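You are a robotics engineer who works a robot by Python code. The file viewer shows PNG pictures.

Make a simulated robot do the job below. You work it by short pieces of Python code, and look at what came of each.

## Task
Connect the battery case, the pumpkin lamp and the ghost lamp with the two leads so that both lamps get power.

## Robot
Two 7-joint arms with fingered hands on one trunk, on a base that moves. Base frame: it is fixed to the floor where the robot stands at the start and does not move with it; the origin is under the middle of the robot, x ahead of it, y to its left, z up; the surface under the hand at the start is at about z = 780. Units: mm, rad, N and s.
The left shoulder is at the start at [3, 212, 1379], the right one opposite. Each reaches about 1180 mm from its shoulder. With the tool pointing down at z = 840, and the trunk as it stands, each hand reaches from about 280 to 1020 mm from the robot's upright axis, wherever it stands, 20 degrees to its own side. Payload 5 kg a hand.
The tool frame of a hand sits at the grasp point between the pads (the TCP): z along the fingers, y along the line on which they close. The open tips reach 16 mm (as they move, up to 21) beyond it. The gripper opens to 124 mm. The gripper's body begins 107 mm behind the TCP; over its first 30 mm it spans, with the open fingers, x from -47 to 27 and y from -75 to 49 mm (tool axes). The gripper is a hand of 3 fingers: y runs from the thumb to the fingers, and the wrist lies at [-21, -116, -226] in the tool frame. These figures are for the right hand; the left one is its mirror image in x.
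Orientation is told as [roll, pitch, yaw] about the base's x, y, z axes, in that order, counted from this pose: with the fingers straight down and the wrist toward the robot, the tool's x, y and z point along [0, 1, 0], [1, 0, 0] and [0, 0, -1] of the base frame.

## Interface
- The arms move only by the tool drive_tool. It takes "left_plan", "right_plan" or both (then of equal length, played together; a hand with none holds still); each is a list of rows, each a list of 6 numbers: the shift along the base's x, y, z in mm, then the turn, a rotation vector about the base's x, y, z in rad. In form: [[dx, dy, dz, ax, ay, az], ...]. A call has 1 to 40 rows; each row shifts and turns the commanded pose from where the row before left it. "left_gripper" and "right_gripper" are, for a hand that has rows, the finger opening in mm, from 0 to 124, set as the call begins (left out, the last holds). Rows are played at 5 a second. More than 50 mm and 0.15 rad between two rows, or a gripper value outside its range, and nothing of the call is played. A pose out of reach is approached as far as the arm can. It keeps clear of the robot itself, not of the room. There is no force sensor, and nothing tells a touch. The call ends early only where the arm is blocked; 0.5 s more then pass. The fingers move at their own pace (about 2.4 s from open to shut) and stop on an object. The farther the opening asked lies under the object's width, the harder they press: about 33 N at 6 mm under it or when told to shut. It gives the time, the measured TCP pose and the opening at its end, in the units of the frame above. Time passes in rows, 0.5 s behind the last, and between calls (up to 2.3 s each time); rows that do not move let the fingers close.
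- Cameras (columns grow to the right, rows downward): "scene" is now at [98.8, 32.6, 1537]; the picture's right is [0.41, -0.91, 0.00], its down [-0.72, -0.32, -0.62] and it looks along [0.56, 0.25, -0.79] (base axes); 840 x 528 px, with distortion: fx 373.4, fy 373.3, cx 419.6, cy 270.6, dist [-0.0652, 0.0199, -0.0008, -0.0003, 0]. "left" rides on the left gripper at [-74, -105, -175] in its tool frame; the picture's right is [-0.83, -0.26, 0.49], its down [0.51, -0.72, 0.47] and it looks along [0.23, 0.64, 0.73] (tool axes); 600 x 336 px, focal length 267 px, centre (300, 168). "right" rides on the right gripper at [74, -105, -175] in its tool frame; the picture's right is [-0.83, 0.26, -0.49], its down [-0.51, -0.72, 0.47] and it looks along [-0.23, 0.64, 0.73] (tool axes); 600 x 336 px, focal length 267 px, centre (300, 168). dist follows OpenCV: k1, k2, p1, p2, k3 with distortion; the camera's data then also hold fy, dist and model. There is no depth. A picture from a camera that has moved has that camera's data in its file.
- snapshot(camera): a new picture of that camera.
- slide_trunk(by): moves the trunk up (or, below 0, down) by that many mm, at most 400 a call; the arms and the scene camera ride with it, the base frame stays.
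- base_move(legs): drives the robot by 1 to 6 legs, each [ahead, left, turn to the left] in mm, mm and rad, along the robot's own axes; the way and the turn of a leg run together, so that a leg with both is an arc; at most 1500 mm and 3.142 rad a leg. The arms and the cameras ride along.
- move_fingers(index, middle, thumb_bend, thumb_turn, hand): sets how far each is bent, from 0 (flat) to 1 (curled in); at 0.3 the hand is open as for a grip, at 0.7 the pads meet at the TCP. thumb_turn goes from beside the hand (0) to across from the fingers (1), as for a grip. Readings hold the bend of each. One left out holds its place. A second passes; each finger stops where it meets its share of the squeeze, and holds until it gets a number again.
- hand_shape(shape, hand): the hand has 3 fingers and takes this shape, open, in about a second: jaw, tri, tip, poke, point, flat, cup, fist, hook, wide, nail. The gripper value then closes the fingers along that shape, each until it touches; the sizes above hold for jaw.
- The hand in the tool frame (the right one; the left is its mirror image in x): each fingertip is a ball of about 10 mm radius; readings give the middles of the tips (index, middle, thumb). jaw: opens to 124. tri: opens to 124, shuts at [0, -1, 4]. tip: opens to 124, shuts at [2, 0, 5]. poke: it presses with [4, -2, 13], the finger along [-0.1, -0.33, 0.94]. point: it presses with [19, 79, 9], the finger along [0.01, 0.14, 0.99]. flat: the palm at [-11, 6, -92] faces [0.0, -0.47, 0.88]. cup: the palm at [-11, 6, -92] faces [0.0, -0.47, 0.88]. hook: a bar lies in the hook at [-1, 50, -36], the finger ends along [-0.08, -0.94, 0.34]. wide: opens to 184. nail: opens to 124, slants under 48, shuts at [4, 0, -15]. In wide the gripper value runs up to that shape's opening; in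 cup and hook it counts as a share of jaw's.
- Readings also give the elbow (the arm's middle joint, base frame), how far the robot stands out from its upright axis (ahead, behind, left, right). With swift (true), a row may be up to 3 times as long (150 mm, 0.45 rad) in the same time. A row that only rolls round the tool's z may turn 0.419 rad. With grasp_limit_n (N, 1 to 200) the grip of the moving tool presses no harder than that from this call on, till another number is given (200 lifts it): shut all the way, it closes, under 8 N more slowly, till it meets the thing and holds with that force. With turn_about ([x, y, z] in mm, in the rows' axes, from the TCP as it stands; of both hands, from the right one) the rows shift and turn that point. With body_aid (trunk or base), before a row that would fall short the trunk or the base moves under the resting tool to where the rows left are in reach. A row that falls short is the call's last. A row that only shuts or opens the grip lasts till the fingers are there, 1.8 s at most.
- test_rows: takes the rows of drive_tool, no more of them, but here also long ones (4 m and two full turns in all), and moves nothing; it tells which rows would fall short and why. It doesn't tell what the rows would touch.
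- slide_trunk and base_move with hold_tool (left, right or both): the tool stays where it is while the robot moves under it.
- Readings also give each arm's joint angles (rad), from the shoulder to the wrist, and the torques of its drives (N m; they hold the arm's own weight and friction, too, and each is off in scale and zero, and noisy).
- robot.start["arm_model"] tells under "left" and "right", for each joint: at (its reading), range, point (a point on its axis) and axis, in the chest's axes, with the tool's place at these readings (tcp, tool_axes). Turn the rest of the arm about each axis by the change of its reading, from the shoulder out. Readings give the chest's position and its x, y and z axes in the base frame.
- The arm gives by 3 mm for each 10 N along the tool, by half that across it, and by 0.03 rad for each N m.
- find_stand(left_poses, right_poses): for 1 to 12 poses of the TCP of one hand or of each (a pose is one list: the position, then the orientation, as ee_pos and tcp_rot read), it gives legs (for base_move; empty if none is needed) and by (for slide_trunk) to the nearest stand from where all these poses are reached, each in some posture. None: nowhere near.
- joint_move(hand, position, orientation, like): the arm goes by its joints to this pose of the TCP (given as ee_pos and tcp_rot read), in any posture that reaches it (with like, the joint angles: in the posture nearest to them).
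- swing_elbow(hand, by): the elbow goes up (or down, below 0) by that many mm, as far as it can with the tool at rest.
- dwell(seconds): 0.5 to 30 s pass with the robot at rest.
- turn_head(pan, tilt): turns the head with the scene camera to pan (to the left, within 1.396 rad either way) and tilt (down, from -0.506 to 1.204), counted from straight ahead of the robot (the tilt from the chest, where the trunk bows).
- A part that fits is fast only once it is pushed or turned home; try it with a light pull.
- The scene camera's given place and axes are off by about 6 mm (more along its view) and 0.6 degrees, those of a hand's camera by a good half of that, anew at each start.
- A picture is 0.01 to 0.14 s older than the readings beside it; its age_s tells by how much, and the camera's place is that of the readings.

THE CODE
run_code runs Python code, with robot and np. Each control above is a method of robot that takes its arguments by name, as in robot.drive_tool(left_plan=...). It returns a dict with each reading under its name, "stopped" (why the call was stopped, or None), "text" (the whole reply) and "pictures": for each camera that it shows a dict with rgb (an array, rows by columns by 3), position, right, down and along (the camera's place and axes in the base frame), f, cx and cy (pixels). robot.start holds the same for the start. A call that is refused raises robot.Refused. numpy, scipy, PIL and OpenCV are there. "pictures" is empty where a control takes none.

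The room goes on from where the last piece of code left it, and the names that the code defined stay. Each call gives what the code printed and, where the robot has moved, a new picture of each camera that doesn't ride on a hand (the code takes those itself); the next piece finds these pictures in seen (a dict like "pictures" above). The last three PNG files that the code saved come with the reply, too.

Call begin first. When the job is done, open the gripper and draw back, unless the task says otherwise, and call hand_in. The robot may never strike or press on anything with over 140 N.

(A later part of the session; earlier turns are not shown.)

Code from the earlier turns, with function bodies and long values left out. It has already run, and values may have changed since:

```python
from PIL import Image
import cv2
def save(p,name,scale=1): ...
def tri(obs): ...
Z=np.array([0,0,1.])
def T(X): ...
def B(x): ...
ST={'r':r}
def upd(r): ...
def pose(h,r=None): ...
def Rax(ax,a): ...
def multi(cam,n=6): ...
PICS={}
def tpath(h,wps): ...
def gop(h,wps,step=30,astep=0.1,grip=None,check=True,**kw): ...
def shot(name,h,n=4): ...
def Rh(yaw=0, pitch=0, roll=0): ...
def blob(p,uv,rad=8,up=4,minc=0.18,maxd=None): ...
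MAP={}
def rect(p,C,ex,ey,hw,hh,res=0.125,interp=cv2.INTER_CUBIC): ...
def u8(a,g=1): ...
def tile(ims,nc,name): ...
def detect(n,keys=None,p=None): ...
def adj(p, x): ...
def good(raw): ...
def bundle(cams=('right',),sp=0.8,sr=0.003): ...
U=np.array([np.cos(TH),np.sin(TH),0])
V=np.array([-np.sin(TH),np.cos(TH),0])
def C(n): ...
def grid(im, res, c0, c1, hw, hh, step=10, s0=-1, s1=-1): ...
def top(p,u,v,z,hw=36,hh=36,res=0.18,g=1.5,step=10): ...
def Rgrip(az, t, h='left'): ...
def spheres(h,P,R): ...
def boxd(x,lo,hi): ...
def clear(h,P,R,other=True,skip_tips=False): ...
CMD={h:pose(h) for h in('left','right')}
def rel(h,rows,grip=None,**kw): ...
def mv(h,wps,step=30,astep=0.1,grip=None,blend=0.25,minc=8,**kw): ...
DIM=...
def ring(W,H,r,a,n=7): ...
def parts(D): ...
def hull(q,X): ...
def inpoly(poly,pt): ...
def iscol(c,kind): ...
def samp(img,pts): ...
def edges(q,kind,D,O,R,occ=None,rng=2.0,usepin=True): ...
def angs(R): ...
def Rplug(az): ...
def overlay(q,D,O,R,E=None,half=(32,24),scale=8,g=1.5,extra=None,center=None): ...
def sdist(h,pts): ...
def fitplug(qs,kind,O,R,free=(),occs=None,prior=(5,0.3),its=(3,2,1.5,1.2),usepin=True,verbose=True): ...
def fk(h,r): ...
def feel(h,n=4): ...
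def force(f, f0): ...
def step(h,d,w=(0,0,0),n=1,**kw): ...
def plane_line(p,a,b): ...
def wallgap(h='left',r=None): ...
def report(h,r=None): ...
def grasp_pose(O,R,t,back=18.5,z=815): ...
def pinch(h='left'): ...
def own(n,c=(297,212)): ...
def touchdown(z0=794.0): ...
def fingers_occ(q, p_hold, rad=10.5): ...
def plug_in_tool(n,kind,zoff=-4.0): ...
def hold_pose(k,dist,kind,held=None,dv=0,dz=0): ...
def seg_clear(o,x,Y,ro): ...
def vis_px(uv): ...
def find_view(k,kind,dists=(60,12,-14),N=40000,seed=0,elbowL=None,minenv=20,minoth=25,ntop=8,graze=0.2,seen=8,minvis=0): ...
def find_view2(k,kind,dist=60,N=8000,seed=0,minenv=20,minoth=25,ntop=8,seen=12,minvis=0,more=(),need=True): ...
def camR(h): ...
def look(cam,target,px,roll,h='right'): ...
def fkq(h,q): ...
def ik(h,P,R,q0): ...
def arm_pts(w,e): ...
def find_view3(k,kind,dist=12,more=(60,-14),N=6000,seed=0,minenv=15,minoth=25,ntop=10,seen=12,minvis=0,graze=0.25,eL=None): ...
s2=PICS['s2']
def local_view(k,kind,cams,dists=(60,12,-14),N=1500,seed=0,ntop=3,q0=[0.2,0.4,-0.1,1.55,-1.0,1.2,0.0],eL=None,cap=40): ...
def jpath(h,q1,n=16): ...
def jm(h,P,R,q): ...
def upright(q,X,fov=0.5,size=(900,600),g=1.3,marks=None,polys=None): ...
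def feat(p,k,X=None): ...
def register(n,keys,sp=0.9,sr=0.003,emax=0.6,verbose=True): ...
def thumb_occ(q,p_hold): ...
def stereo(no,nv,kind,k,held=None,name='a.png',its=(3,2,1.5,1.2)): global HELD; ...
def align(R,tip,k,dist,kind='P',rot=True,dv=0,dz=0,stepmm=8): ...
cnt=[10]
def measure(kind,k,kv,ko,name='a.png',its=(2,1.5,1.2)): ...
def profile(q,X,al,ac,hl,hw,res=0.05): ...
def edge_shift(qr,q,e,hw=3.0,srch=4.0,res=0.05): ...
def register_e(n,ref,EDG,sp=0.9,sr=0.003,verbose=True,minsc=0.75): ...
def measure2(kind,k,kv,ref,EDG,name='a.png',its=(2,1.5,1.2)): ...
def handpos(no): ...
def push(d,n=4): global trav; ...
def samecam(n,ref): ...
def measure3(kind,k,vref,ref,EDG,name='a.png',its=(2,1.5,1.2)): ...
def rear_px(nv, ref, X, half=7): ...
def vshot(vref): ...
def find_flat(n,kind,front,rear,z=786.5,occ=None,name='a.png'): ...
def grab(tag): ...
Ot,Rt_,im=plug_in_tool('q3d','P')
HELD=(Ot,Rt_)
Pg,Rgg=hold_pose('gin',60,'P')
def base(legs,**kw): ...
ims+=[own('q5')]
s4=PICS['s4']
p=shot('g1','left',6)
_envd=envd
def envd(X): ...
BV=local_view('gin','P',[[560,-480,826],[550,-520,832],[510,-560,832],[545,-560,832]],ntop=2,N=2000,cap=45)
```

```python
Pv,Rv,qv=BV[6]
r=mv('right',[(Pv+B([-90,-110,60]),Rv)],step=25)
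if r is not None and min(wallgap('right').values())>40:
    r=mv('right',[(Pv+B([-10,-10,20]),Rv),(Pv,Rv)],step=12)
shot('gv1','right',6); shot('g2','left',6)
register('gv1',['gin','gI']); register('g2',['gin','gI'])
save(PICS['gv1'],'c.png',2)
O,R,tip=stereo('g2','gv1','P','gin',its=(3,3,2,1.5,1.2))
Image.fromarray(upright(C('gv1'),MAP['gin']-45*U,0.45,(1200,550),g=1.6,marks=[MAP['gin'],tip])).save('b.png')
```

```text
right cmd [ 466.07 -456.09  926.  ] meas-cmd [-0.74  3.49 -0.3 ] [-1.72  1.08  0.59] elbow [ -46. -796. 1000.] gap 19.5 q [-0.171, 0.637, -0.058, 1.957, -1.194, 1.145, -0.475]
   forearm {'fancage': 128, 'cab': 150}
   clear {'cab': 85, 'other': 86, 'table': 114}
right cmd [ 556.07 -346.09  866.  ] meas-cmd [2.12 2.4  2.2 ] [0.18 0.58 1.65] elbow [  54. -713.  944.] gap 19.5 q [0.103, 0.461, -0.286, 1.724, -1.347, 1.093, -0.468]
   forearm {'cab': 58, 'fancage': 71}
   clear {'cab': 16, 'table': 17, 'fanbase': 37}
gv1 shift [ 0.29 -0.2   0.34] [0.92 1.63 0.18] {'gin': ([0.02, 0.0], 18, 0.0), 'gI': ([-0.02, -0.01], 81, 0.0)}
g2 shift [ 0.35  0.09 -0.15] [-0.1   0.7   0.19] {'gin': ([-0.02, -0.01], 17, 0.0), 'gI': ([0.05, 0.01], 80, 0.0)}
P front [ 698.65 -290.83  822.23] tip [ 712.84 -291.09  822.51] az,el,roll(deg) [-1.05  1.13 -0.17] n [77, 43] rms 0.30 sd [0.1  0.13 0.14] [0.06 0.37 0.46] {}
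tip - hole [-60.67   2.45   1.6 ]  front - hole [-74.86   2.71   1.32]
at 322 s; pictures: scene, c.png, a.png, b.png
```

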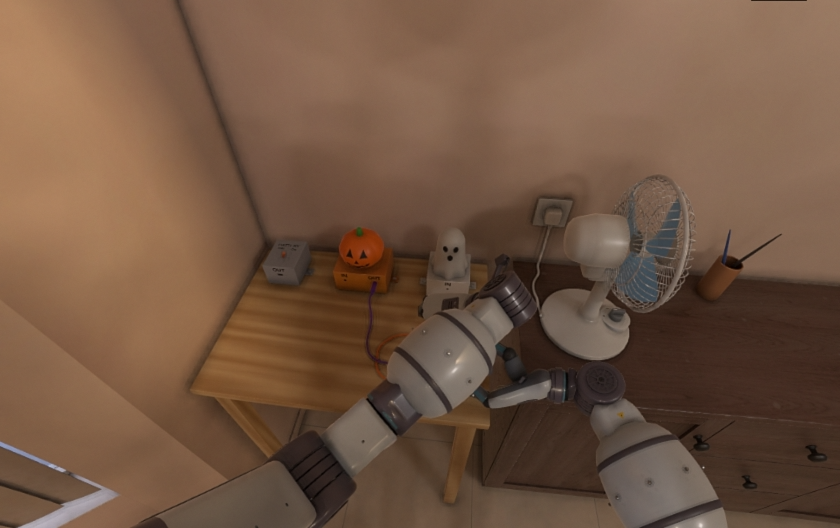

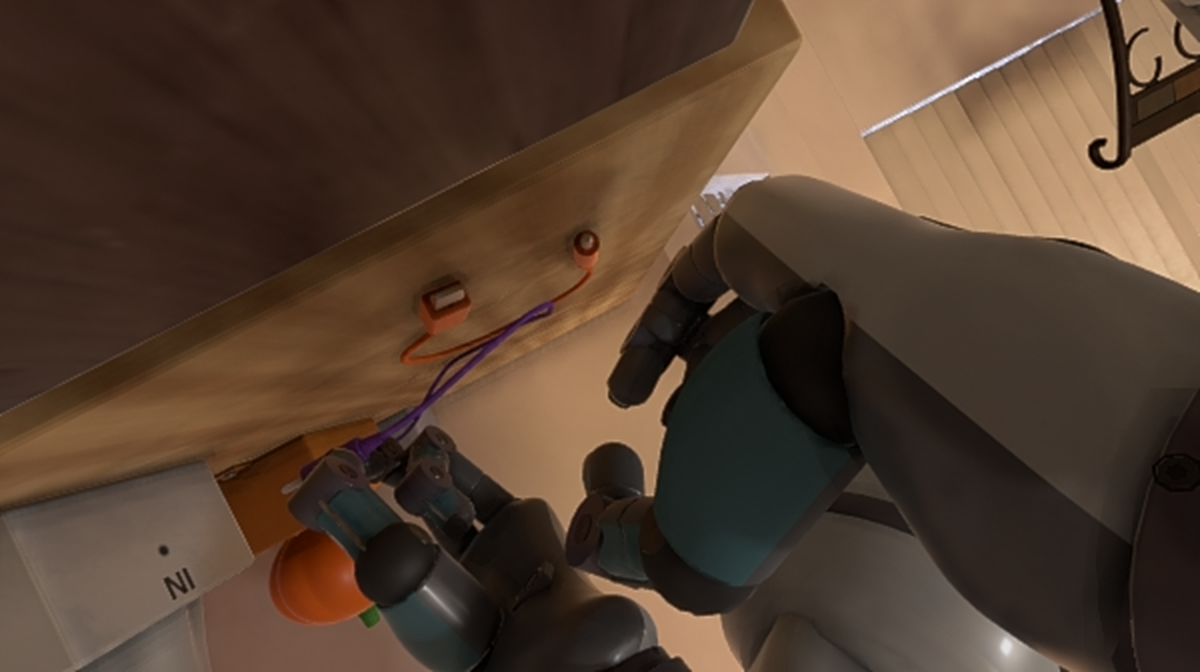

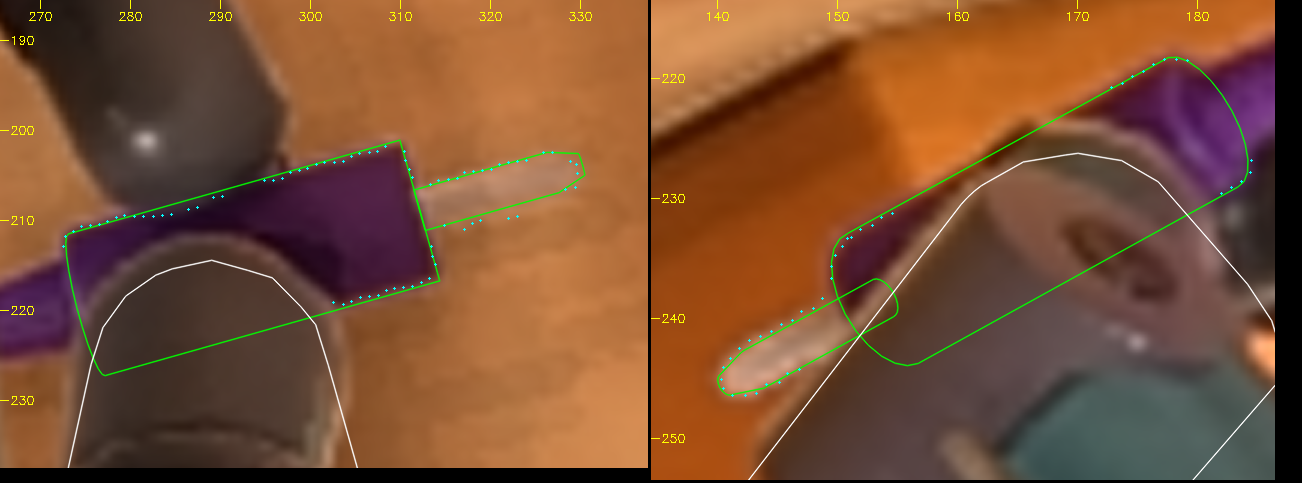

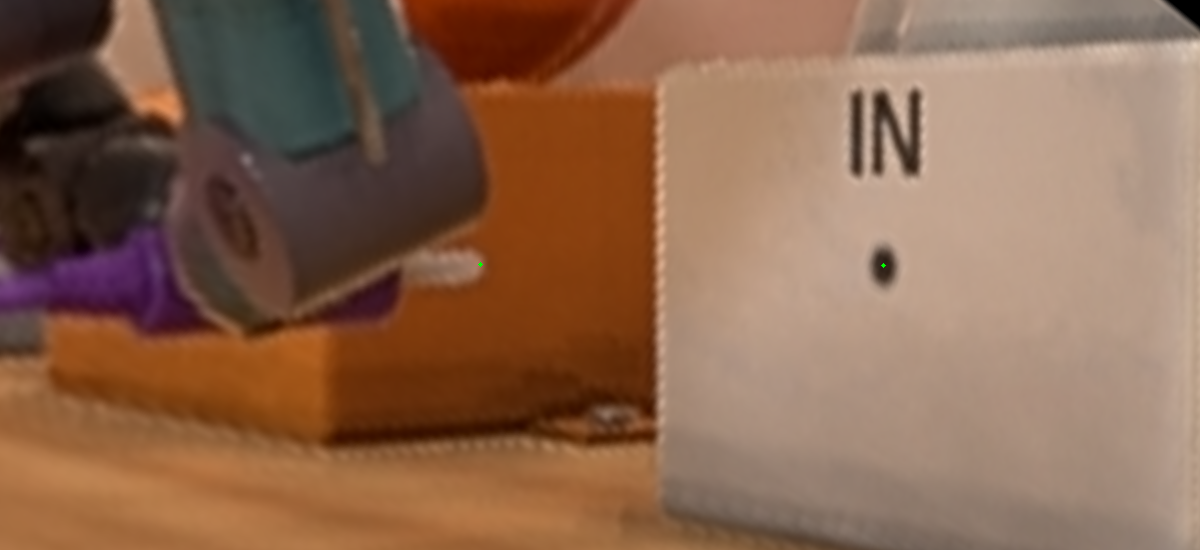

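```python
align(R,tip,'gin',14); report('left')
upd(robot.dwell(seconds=0.5)); shot('g3','left',6); shot('gv2','right',6); register('gv2',['gin','gI'])
ims=[top(C(n),800,-330,851,hw=40,hh=40,res=0.15,g=1.3) for n in ['g2','g3']]+[top(C(n),810,-345,781,hw=40,hh=40,res=0.15,g=1.5) for n in ['g2','g3']]
tile(ims,2,'b.png')
```

```text
shift [46.44 -3.04 -0.97] turn deg [0.   1.13 1.05]
left cmd [ 727.44 -294.54  809.15] meas-cmd [-0.47  1.51  1.25] [-1.13 -0.74 -0.54] elbow [ 299. -127.  993.] gap 3.7 q [0.703, -0.028, -0.791, 1.251, -0.305, -1.894, 2.33]
   forearm {'fanmotor': 37, 'fanneck': 113}
gv2 shift [ 0.33 -0.2   0.34] [0.98 1.75 0.1 ] {'gin': ([0.01, -0.01], 18, 0.0)}
at 325 s; pictures: scene, b.png
```

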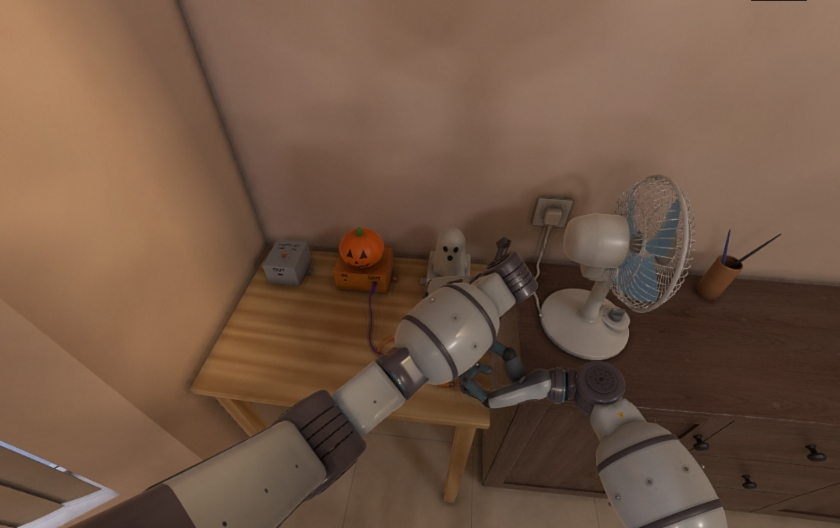

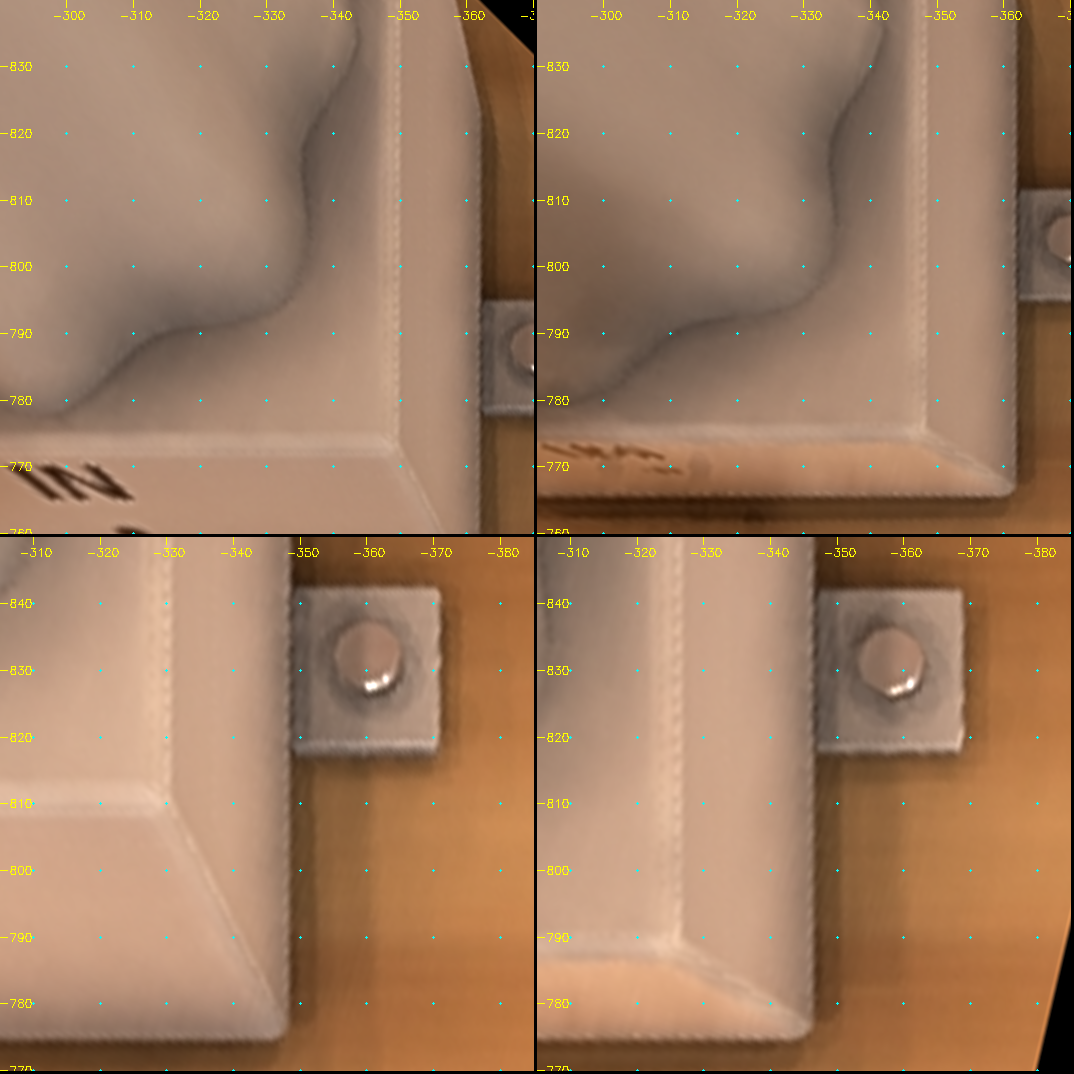

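```python
EDGG={'tr1':(B([788,-349,851]),U,V,8),'tr2':(B([808,-349,851]),U,V,8),'br1':(B([797,-348.5,781]),U,V,12),'br2':(B([855,-348.5,781]),U,V,8),
      'tabR':(B([830,-371,781]),U,V,7),'tabF':(B([818.5,-361,782.5]),V,U,6),'tabB':(B([842,-361,782.5]),V,U,6)}
register_e('g3','g2',EDGG)
O,R,tip=stereo('g3','gv2','P','gin',its=(2,1.5,1.2))
e=T(tip-MAP['gin']); step('left',[-e[0]-3.5,-e[1],-e[2]],n=4)
def vreg(nv,ref,keys):
    # keep the resting right camera's registration, refreshed by the hole if it still shows
    samecam(nv,ref)
upd(robot.dwell(seconds=0.5))
O,R,tip,no,nv=measure3('P','gin','gv2','g2',EDGG)
Image.fromarray(upright(C(nv),MAP['gin']-20*U,0.3,(1100,600),g=1.5,marks=[MAP['gin'],tip])).save('b.png')
```

```text
g3 shift [-0.19  0.03 -1.07] [-5.53  2.09  1.81] {'tr1': (0.07, 0.99), 'tr2': (-0.02, 0.98), 'br1': (-0.02, 1.0), 'br2': (-0.01, 1.0), 'tabR': (-0.04, 0.99), 'tabF': (0.04, 0.92), 'tabB': (-0.04, 1.0)}
P front [ 746.62 -295.22  821.98] tip [ 760.81 -294.72  821.96] az,el,roll(deg) [ 2.01 -0.06 -0.11] n [86, 22] rms 0.29 sd [0.13 0.19 0.31] [0.06 0.72 0.52] {}
tip - hole [-12.7   -1.17   1.05]  front - hole [-26.89  -1.67   1.07]
P front [ 754.14 -293.42  820.38] tip [ 768.32 -292.73  820.16] az,el,roll(deg) [ 2.8 -0.9 -0.1] n [93, 23] rms 0.33 sd [0.11 0.19 0.3 ] [0.06 0.71 0.51] {}
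tip - hole [-5.19  0.82 -0.75]  front - hole [-19.37   0.12  -0.53]
at 327 s; pictures: scene, a.png, b.png
```

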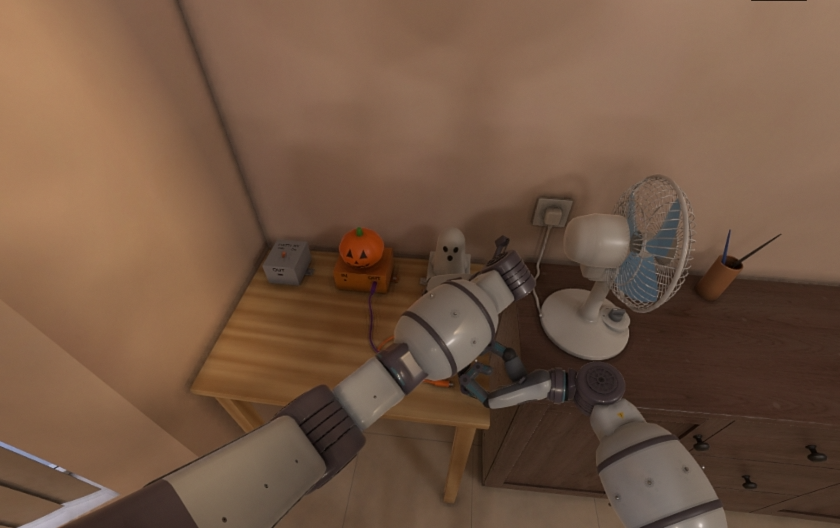

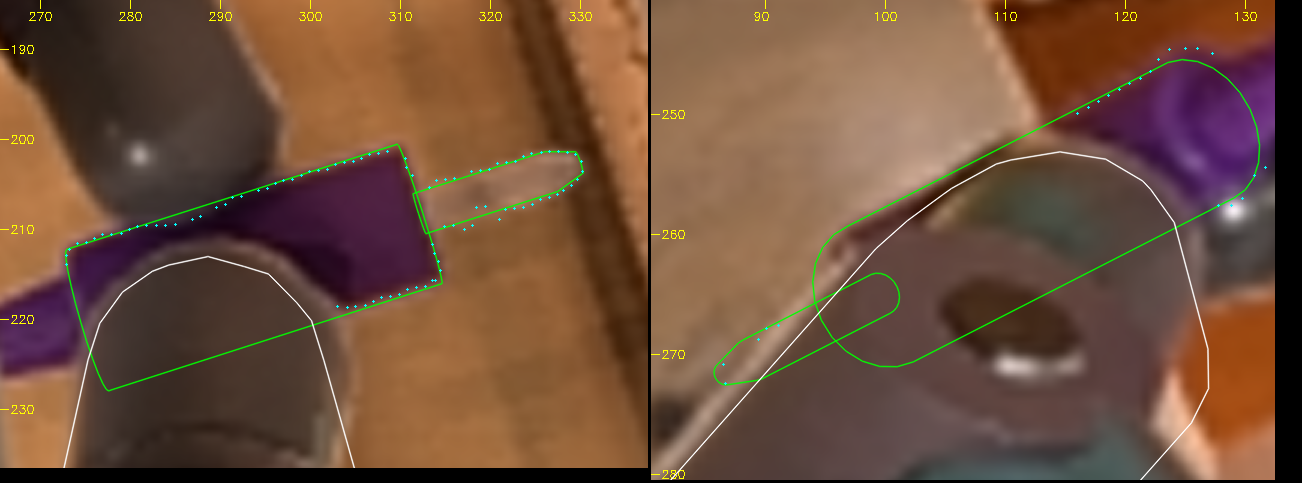

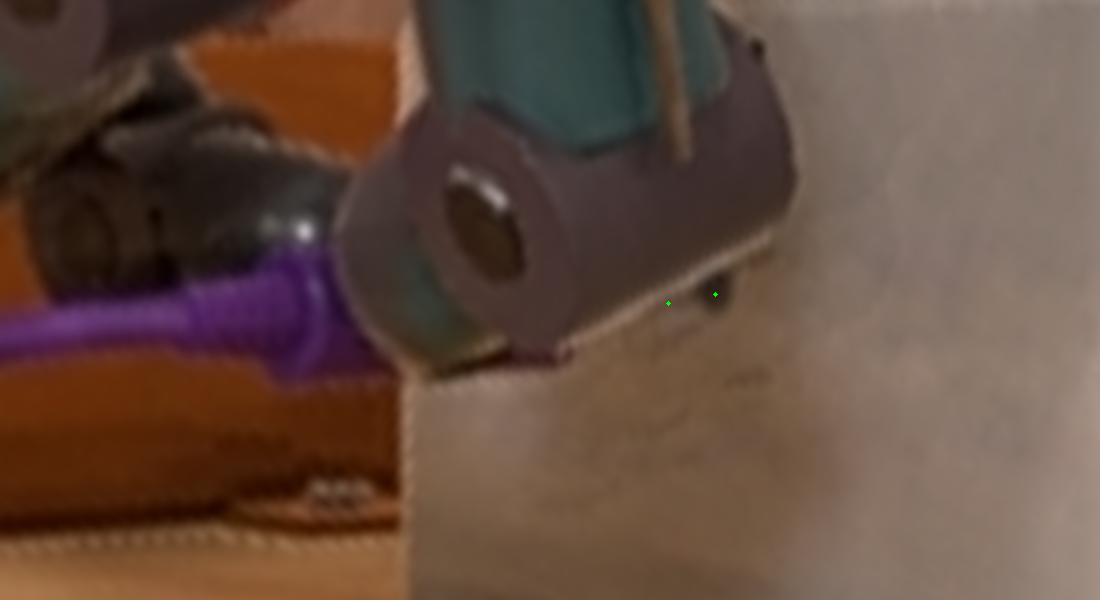

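```python
def side(n,k,v=0,g=1.8,hw=32,hh=14,u0=-28):
    S=T(MAP[k]); res=0.05
    im=u8(rect(C(n),MAP[k]+u0*U+v*V,U,-Z,hw,hh,res)[0],g).copy()
    for uu in range(-70,10,5):
        for zz in (-6.1,0,6.1):
            cv2.circle(im,(int((uu-u0+hw)/res),int((hh-zz)/res)),2,(0,255,0),-1)
        cv2.putText(im,str(uu),(int((uu-u0+hw)/res)-12,14),cv2.FONT_HERSHEY_SIMPLEX,0.45,(255,255,0),1)
    return im
def lower_edge(n,k,us,v=0,kind='P'):
    out=[]
    for u_ in us:
        zs=np.arange(-11,-2,0.05); pr=profile(C(n),MAP[k]+u_*U+v*V-6.5*Z,U,Z,0.8,4.0); g=np.linalg.norm(pr,axis=1); j=np.argmax(g); out.append(round(float(-10.5+j*0.05),2))
    return out
tile([side(nv,'gin'),side('gv2','gin',-1.5)],1,'b.png')
print(lower_edge(nv,'gin',[-47,-45,-43,-24,-22,-20]))
print(lower_edge('gv2','gin',[-54,-52,-50,-31,-29,-27],-1.5))
print(lower_edge('gv1','gin',[-102,-100,-98,-80,-78,-76],2.5))
```

```text
[-7.55, -6.05, -6.1, -6.3, -6.3, -6.4]
[-5.2, -4.85, -4.9, -5.1, -5.15, -5.15]
[-5.3, -5.3, -5.15, -4.65, -4.55, -4.45]
at 327 s; pictures: b.png
```

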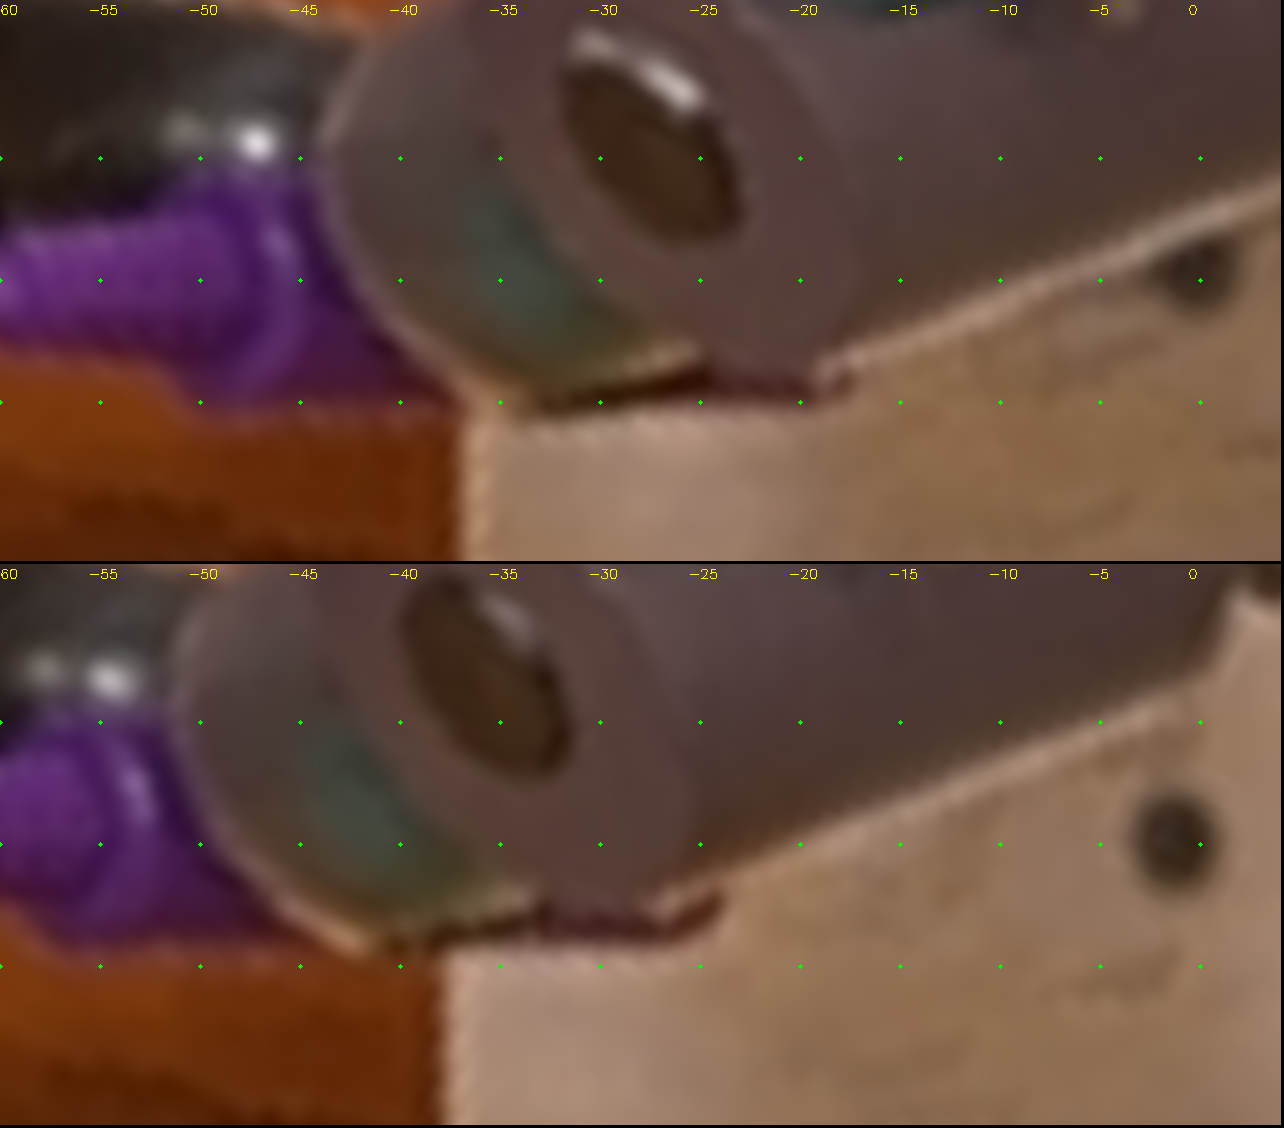

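```python
Rfix=Rplug(np.radians(2.3))
align(Rfix,tip+0.1*Z,'gin',3.2)
upd(robot.dwell(seconds=0.5))
O,R,tip,no,nv=measure3('P','gin','gv2','g2',EDGG)
print(lower_edge(nv,'gin',[-43,-41,-22,-20,-18]))
tile([side(nv,'gin')],1,'b.png')
```

```text
shift [1.99 0.45 0.65] turn deg [ 0.   0.  -2.3]
P front [ 756.71 -293.65  820.42] tip [ 770.89 -293.62  819.71] az,el,roll(deg) [ 0.11 -2.88 -0.05] n [93, 26] rms 0.33 sd [0.11 0.19 0.31] [0.06 0.7  0.49] {}
tip - hole [-2.62 -0.07 -1.2 ]  front - hole [-16.8   -0.1   -0.49]
[-5.25, -5.25, -5.45, -5.5, -4.0]
at 329 s; pictures: scene, a.png, b.png
```

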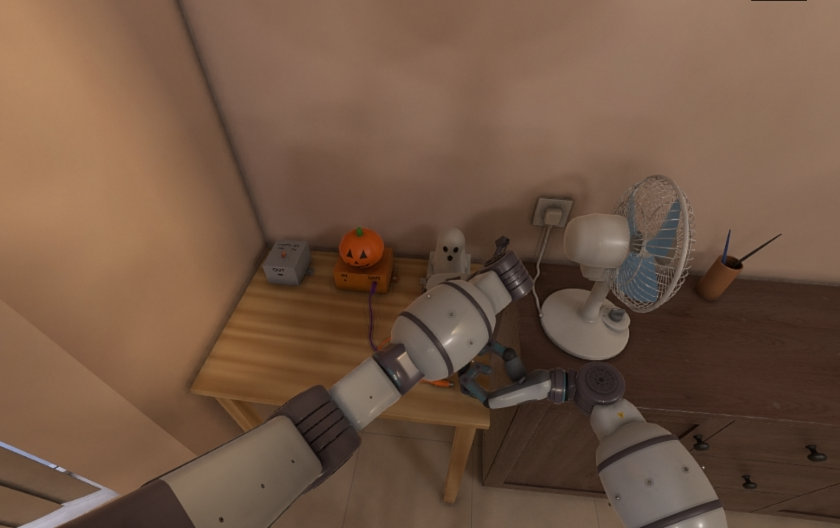

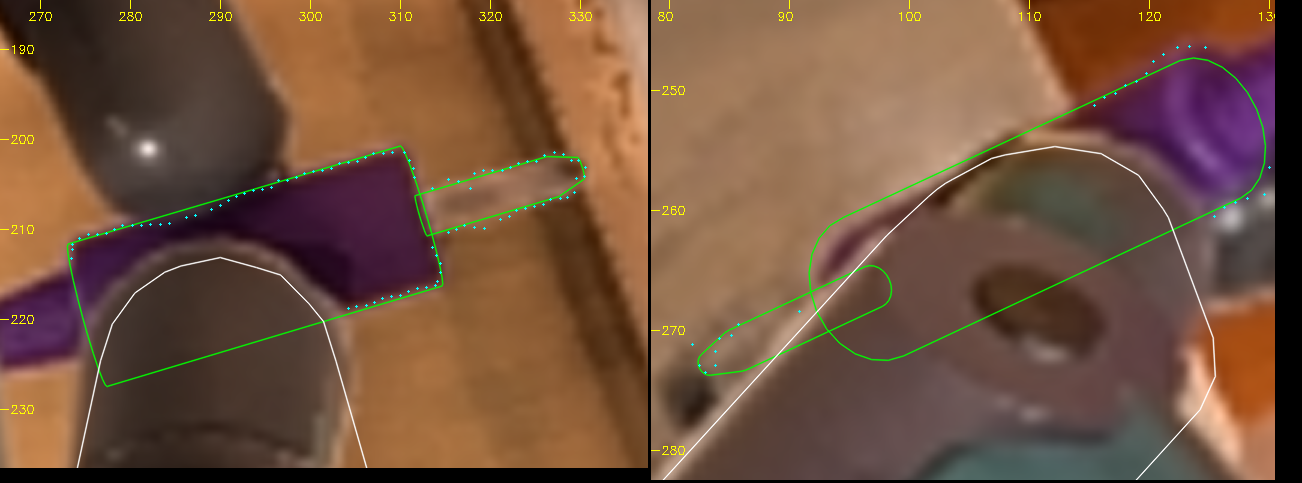

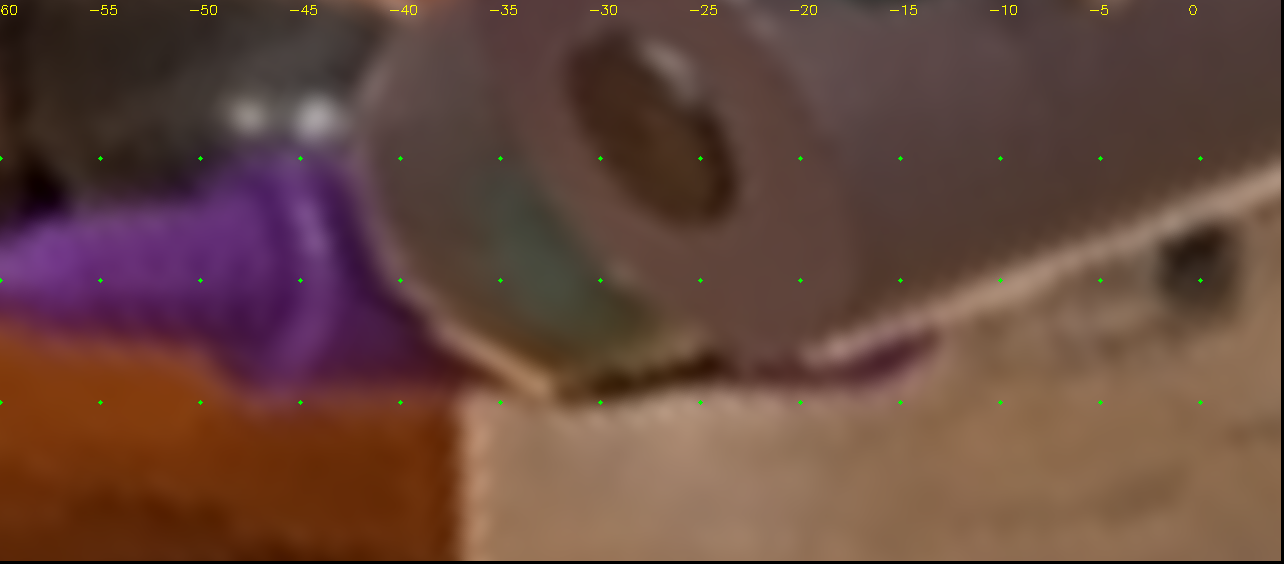

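```python
def measure4(kind,k,vref,ref,EDG,zbias=0.0,name='a.png',us=None):
    global HELD
    cnt[0]+=1; no,nv='o%d'%cnt[0],'v%d'%cnt[0]
    shot(nv,'right',6); shot(no,'left',6); samecam(nv,vref); register_e(no,ref,EDG,verbose=False)
    po=PICS[no]; qo=C(no); O,R=po['P']+po['R']@HELD[0],po['R']@HELD[1]; D=DIM[kind]
    e=T(O-MAP[k]); us=us or [-27,-25.5,-5,-3.5]
    lo=np.array(lower_edge(nv,k,[e[0]+x for x in us],e[1]))+D['H']/2-zbias
    sl,z0=np.polyfit(us,lo,1)
    O=O.copy(); O[2]=MAP[k][2]+z0; az=angs(R)[0]; R=Rax(Rplug(az)[:,1],-np.arctan(sl))@Rplug(az)
    O,R,D,E=fitplug([qo],kind,O,R,occs=[fingers_occ(qo,po)[1:]],prior=(np.array([4,4,0.02]),np.array([0.001,0.001,0.2])),its=(3,2,1.5,1.2),verbose=False)
    tip=O+R[:,0]*D['Lp']; print('edge',lo,'az,el',np.degrees(angs(R))[:2],'tip - hole',T(tip-MAP[k]),' front - hole',T(O-MAP[k]))
    HELD=(po['R'].T@(O-po['P']),po['R'].T@R)
    tile([overlay(qo,D,O,R,E[0],half=(36,26),scale=9,g=1.6),cv2.resize(side(nv,k),None,fx=0.6,fy=0.6)],2,name)
    return O,R,tip,no,nv
O,R,tip,no,nv=measure4('P','gin','gv2','g2',EDGG,0.2)
e=T(tip-MAP['gin']); step('left',[0.5,-e[1],-e[2]]); upd(robot.dwell(seconds=0.5))
O,R,tip,no,nv=measure4('P','gin','gv2','g2',EDGG,0.2)
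```

```text
edge [0.7  0.65 0.45 0.45] az,el [-1.17 -0.59] tip - hole [-2.37 -0.92  0.26]  front - hole [-16.56  -0.63   0.4 ]
edge [0.75 0.75 0.55 0.5 ] az,el [-1.16 -0.59] tip - hole [-2.31 -1.01  0.33]  front - hole [-16.5   -0.72   0.48]
at 330 s; pictures: scene, a.png
```

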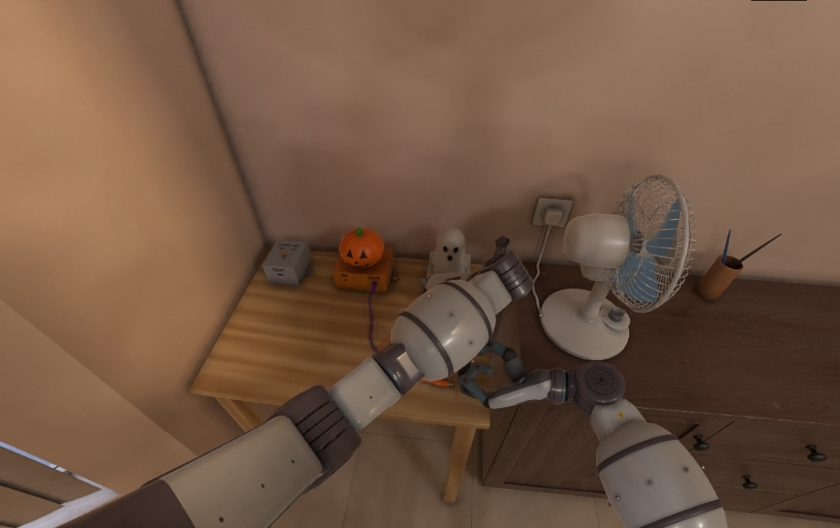

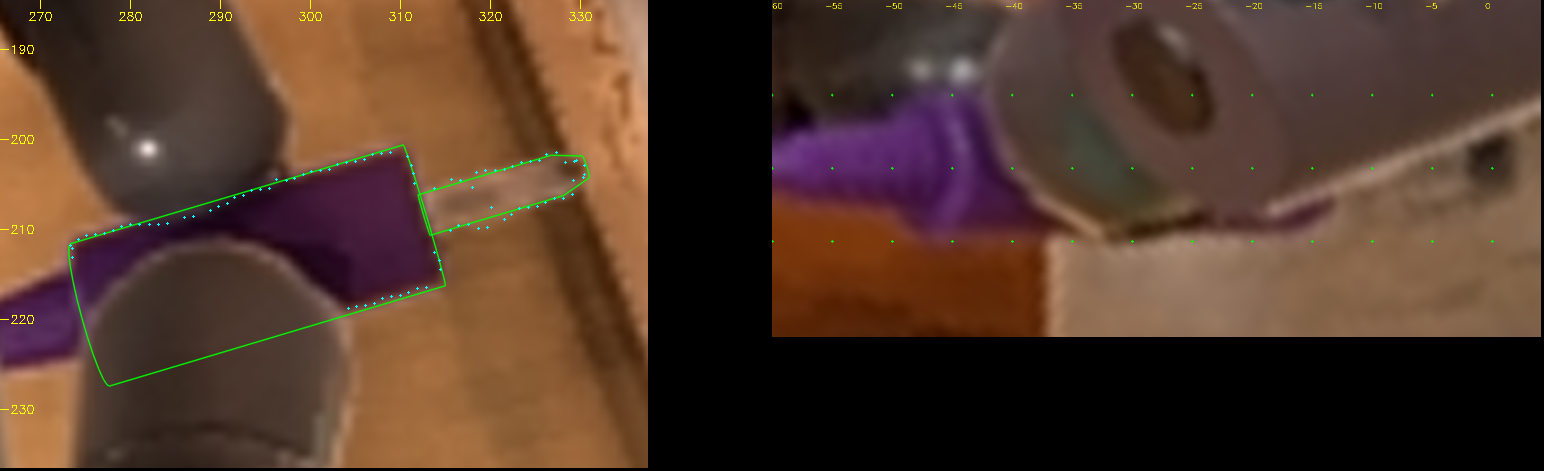

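```python
step('left',[0.3,0.5,0]); upd(robot.dwell(seconds=0.5))
O,R,tip,no,nv=measure4('P','gin','gv2','g2',EDGG,0.2)
```

```text
edge [0.65 0.75 0.5  0.55] az,el [-1.21 -0.44] tip - hole [-1.3   0.03  0.38]  front - hole [-15.5    0.33   0.49]
at 331 s; pictures: scene, a.png
```

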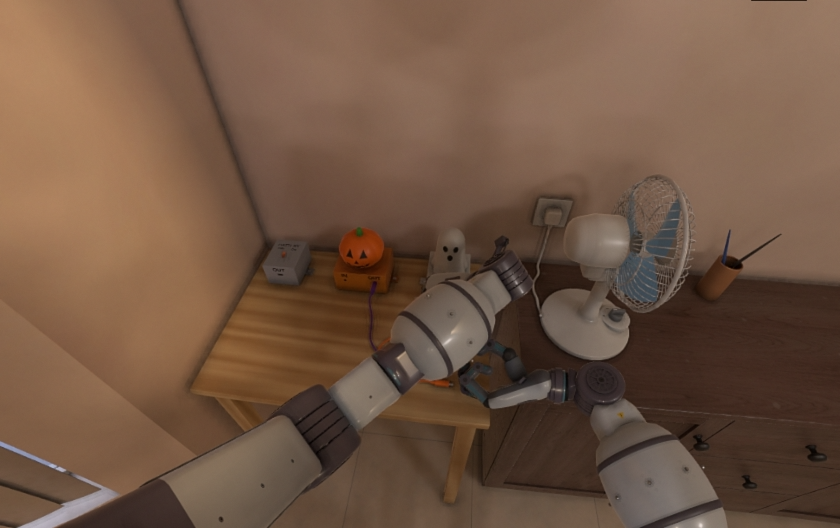

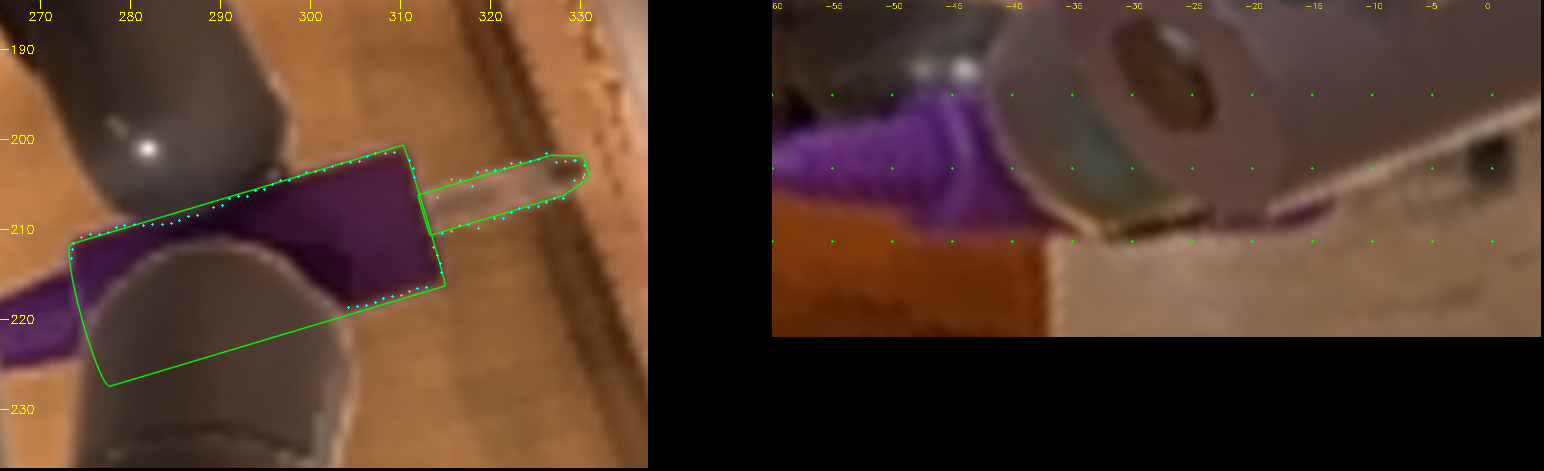

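```python
f0=feel('left',8); trav=0
for d in (2,1.5,1.5,2):
    F=push(d)
    if np.linalg.norm(F)>4: break
O,R,tip,no,nv=measure4('P','gin','gv2','g2',EDGG,0.2)
```

```text
travel 2.0 F [-0.18 -0.09  0.38] meas-cmd [-0.82  0.36 -0.09] [ -6.8  11.5 -12.8  -3.8 -14.2 -16.9]
travel 3.5 F [-0.24  0.04  0.31] meas-cmd [-0.84 -0.24 -0.26] [ -6.8  11.5 -12.8  -3.8 -14.2 -16.9]
travel 5.0 F [ 1.06  0.31 -0.12] meas-cmd [-0.33  1.31 -0.91] [ -6.8  11.5 -12.8  -3.8 -14.2 -16.9]
travel 7.0 F [ 0.48  0.63 -0.09] meas-cmd [0.   0.88 1.04] [ -5.8  10.8 -14.5  -2.3 -14.4 -17.2]
edge [-0.15 -0.15  0.2   0.1 ] az,el [-1.54  0.77] tip - hole [ 4.76 -0.11  0.39]  front - hole [-9.44  0.27  0.2 ]
at 345 s; pictures: scene, a.png
```

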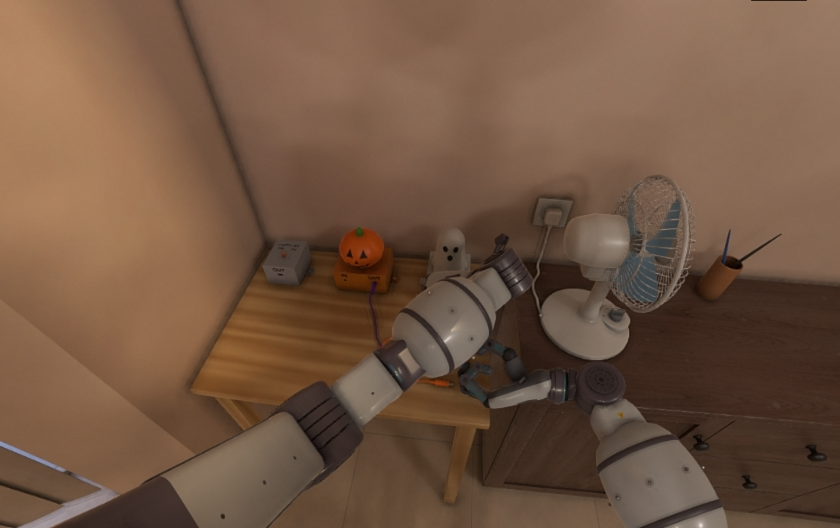

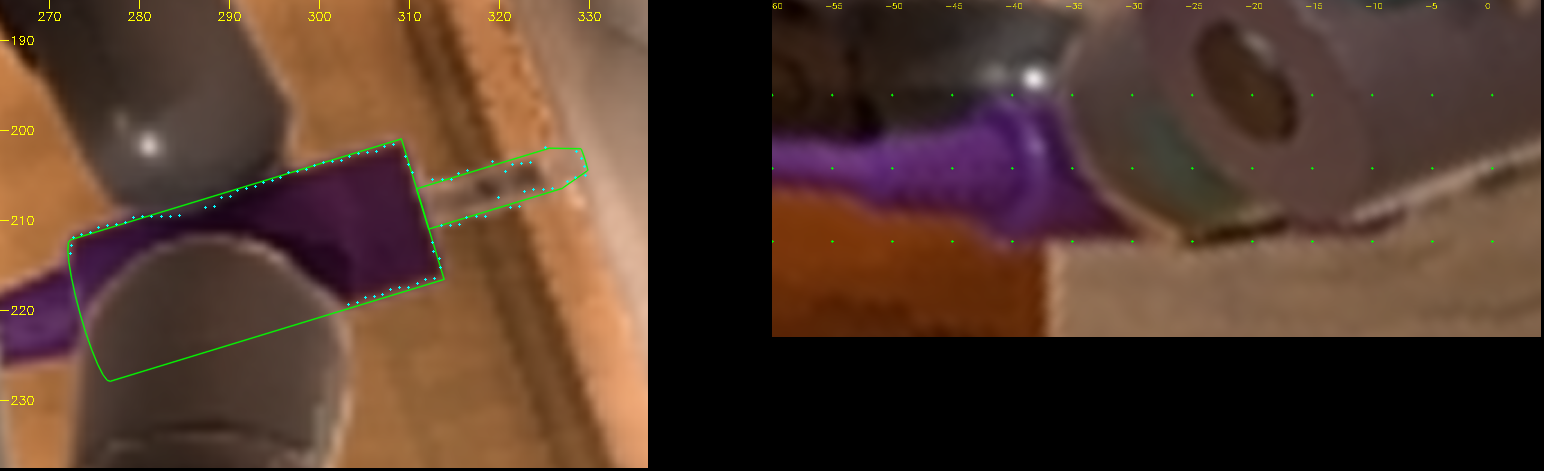

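```python
r=rel('left',[[0]*6]*2,grip=0,grasp_limit_n=40)
step('left',[0,-0.4,0])
for d in (2,2,1.5,1.5,1.5,1,1,1,1,1,1,1,1,1):
    F=push(d)
    if F[0]>14.5 or np.linalg.norm(F[1:])>6: break
O,R,tip,no,nv=measure4('P','gin','gv2','g2',EDGG,0.2)
```

```text
travel 9.0 F [1.34 2.23 0.37] meas-cmd [-0.26  0.57 -1.19] [ -4.9  11.5 -13.6  -3.3 -12.2 -16.5]
travel 11.0 F [ 4.01  3.47 -0.67] meas-cmd [-1.67  0.68 -1.49] [ -4.9  11.5 -13.6  -3.3 -12.2 -16.5]
travel 12.5 F [ 5.88  2.57 -0.11] meas-cmd [-2.45  0.6   0.81] [ -4.9  11.5 -13.6  -3.3 -12.2 -16.5]
travel 14.0 F [7.79 3.74 0.05] meas-cmd [-3.66  0.78  0.89] [ -4.9  11.5 -13.6  -3.3 -12.2 -16.5]
travel 15.5 F [10.38  3.8   0.49] meas-cmd [-5.08  1.18  0.36] [ -4.9  11.5 -13.6  -3.3 -12.2 -16.5]
travel 16.5 F [10.71  2.54  0.26] meas-cmd [-5.82  0.94  0.31] [ -4.9  11.5 -13.6  -3.3 -12.2 -16.5]
travel 17.5 F [10.95  2.27  1.1 ] meas-cmd [-4.5   0.16  0.01] [ -4.9  11.5 -13.6  -3.3 -12.2 -16.5]
travel 18.5 F [12.19  2.51  0.09] meas-cmd [-3.98 -0.41 -0.06] [ -4.9  11.5 -13.6  -3.3 -12.2 -16.5]
travel 19.5 F [10.9   2.6   0.34] meas-cmd [-4.53 -0.65 -0.39] [ -4.9  11.5 -13.6  -3.3 -12.2 -16.5]
travel 20.5 F [9.99 2.78 0.35] meas-cmd [-3.96  0.69  0.39] [ -4.9  11.5 -13.6  -3.3 -12.2 -16.5]
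travel 21.5 F [9.93 2.8  0.54] meas-cmd [-3.78  0.07  1.31] [ -4.9  11.5 -13.6  -3.3 -12.2 -16.5]
travel 22.5 F [14.15  4.52  0.76] meas-cmd [-4.62  0.22  1.51] [ -6.4  10.9 -15.4  -3.3 -12.2 -16.5]
travel 23.5 F [14.96  3.09  0.7 ] meas-cmd [-5.65  0.13  1.51] [ -6.4  10.9 -15.4  -3.3 -12.2 -16.5]
edge [-0.8  -0.7  -0.65 -0.6 ] az,el [0.22 0.34] tip - hole [14.65  0.25 -0.52]  front - hole [ 0.45  0.2  -0.6 ]
at 379 s; pictures: scene, a.png
```

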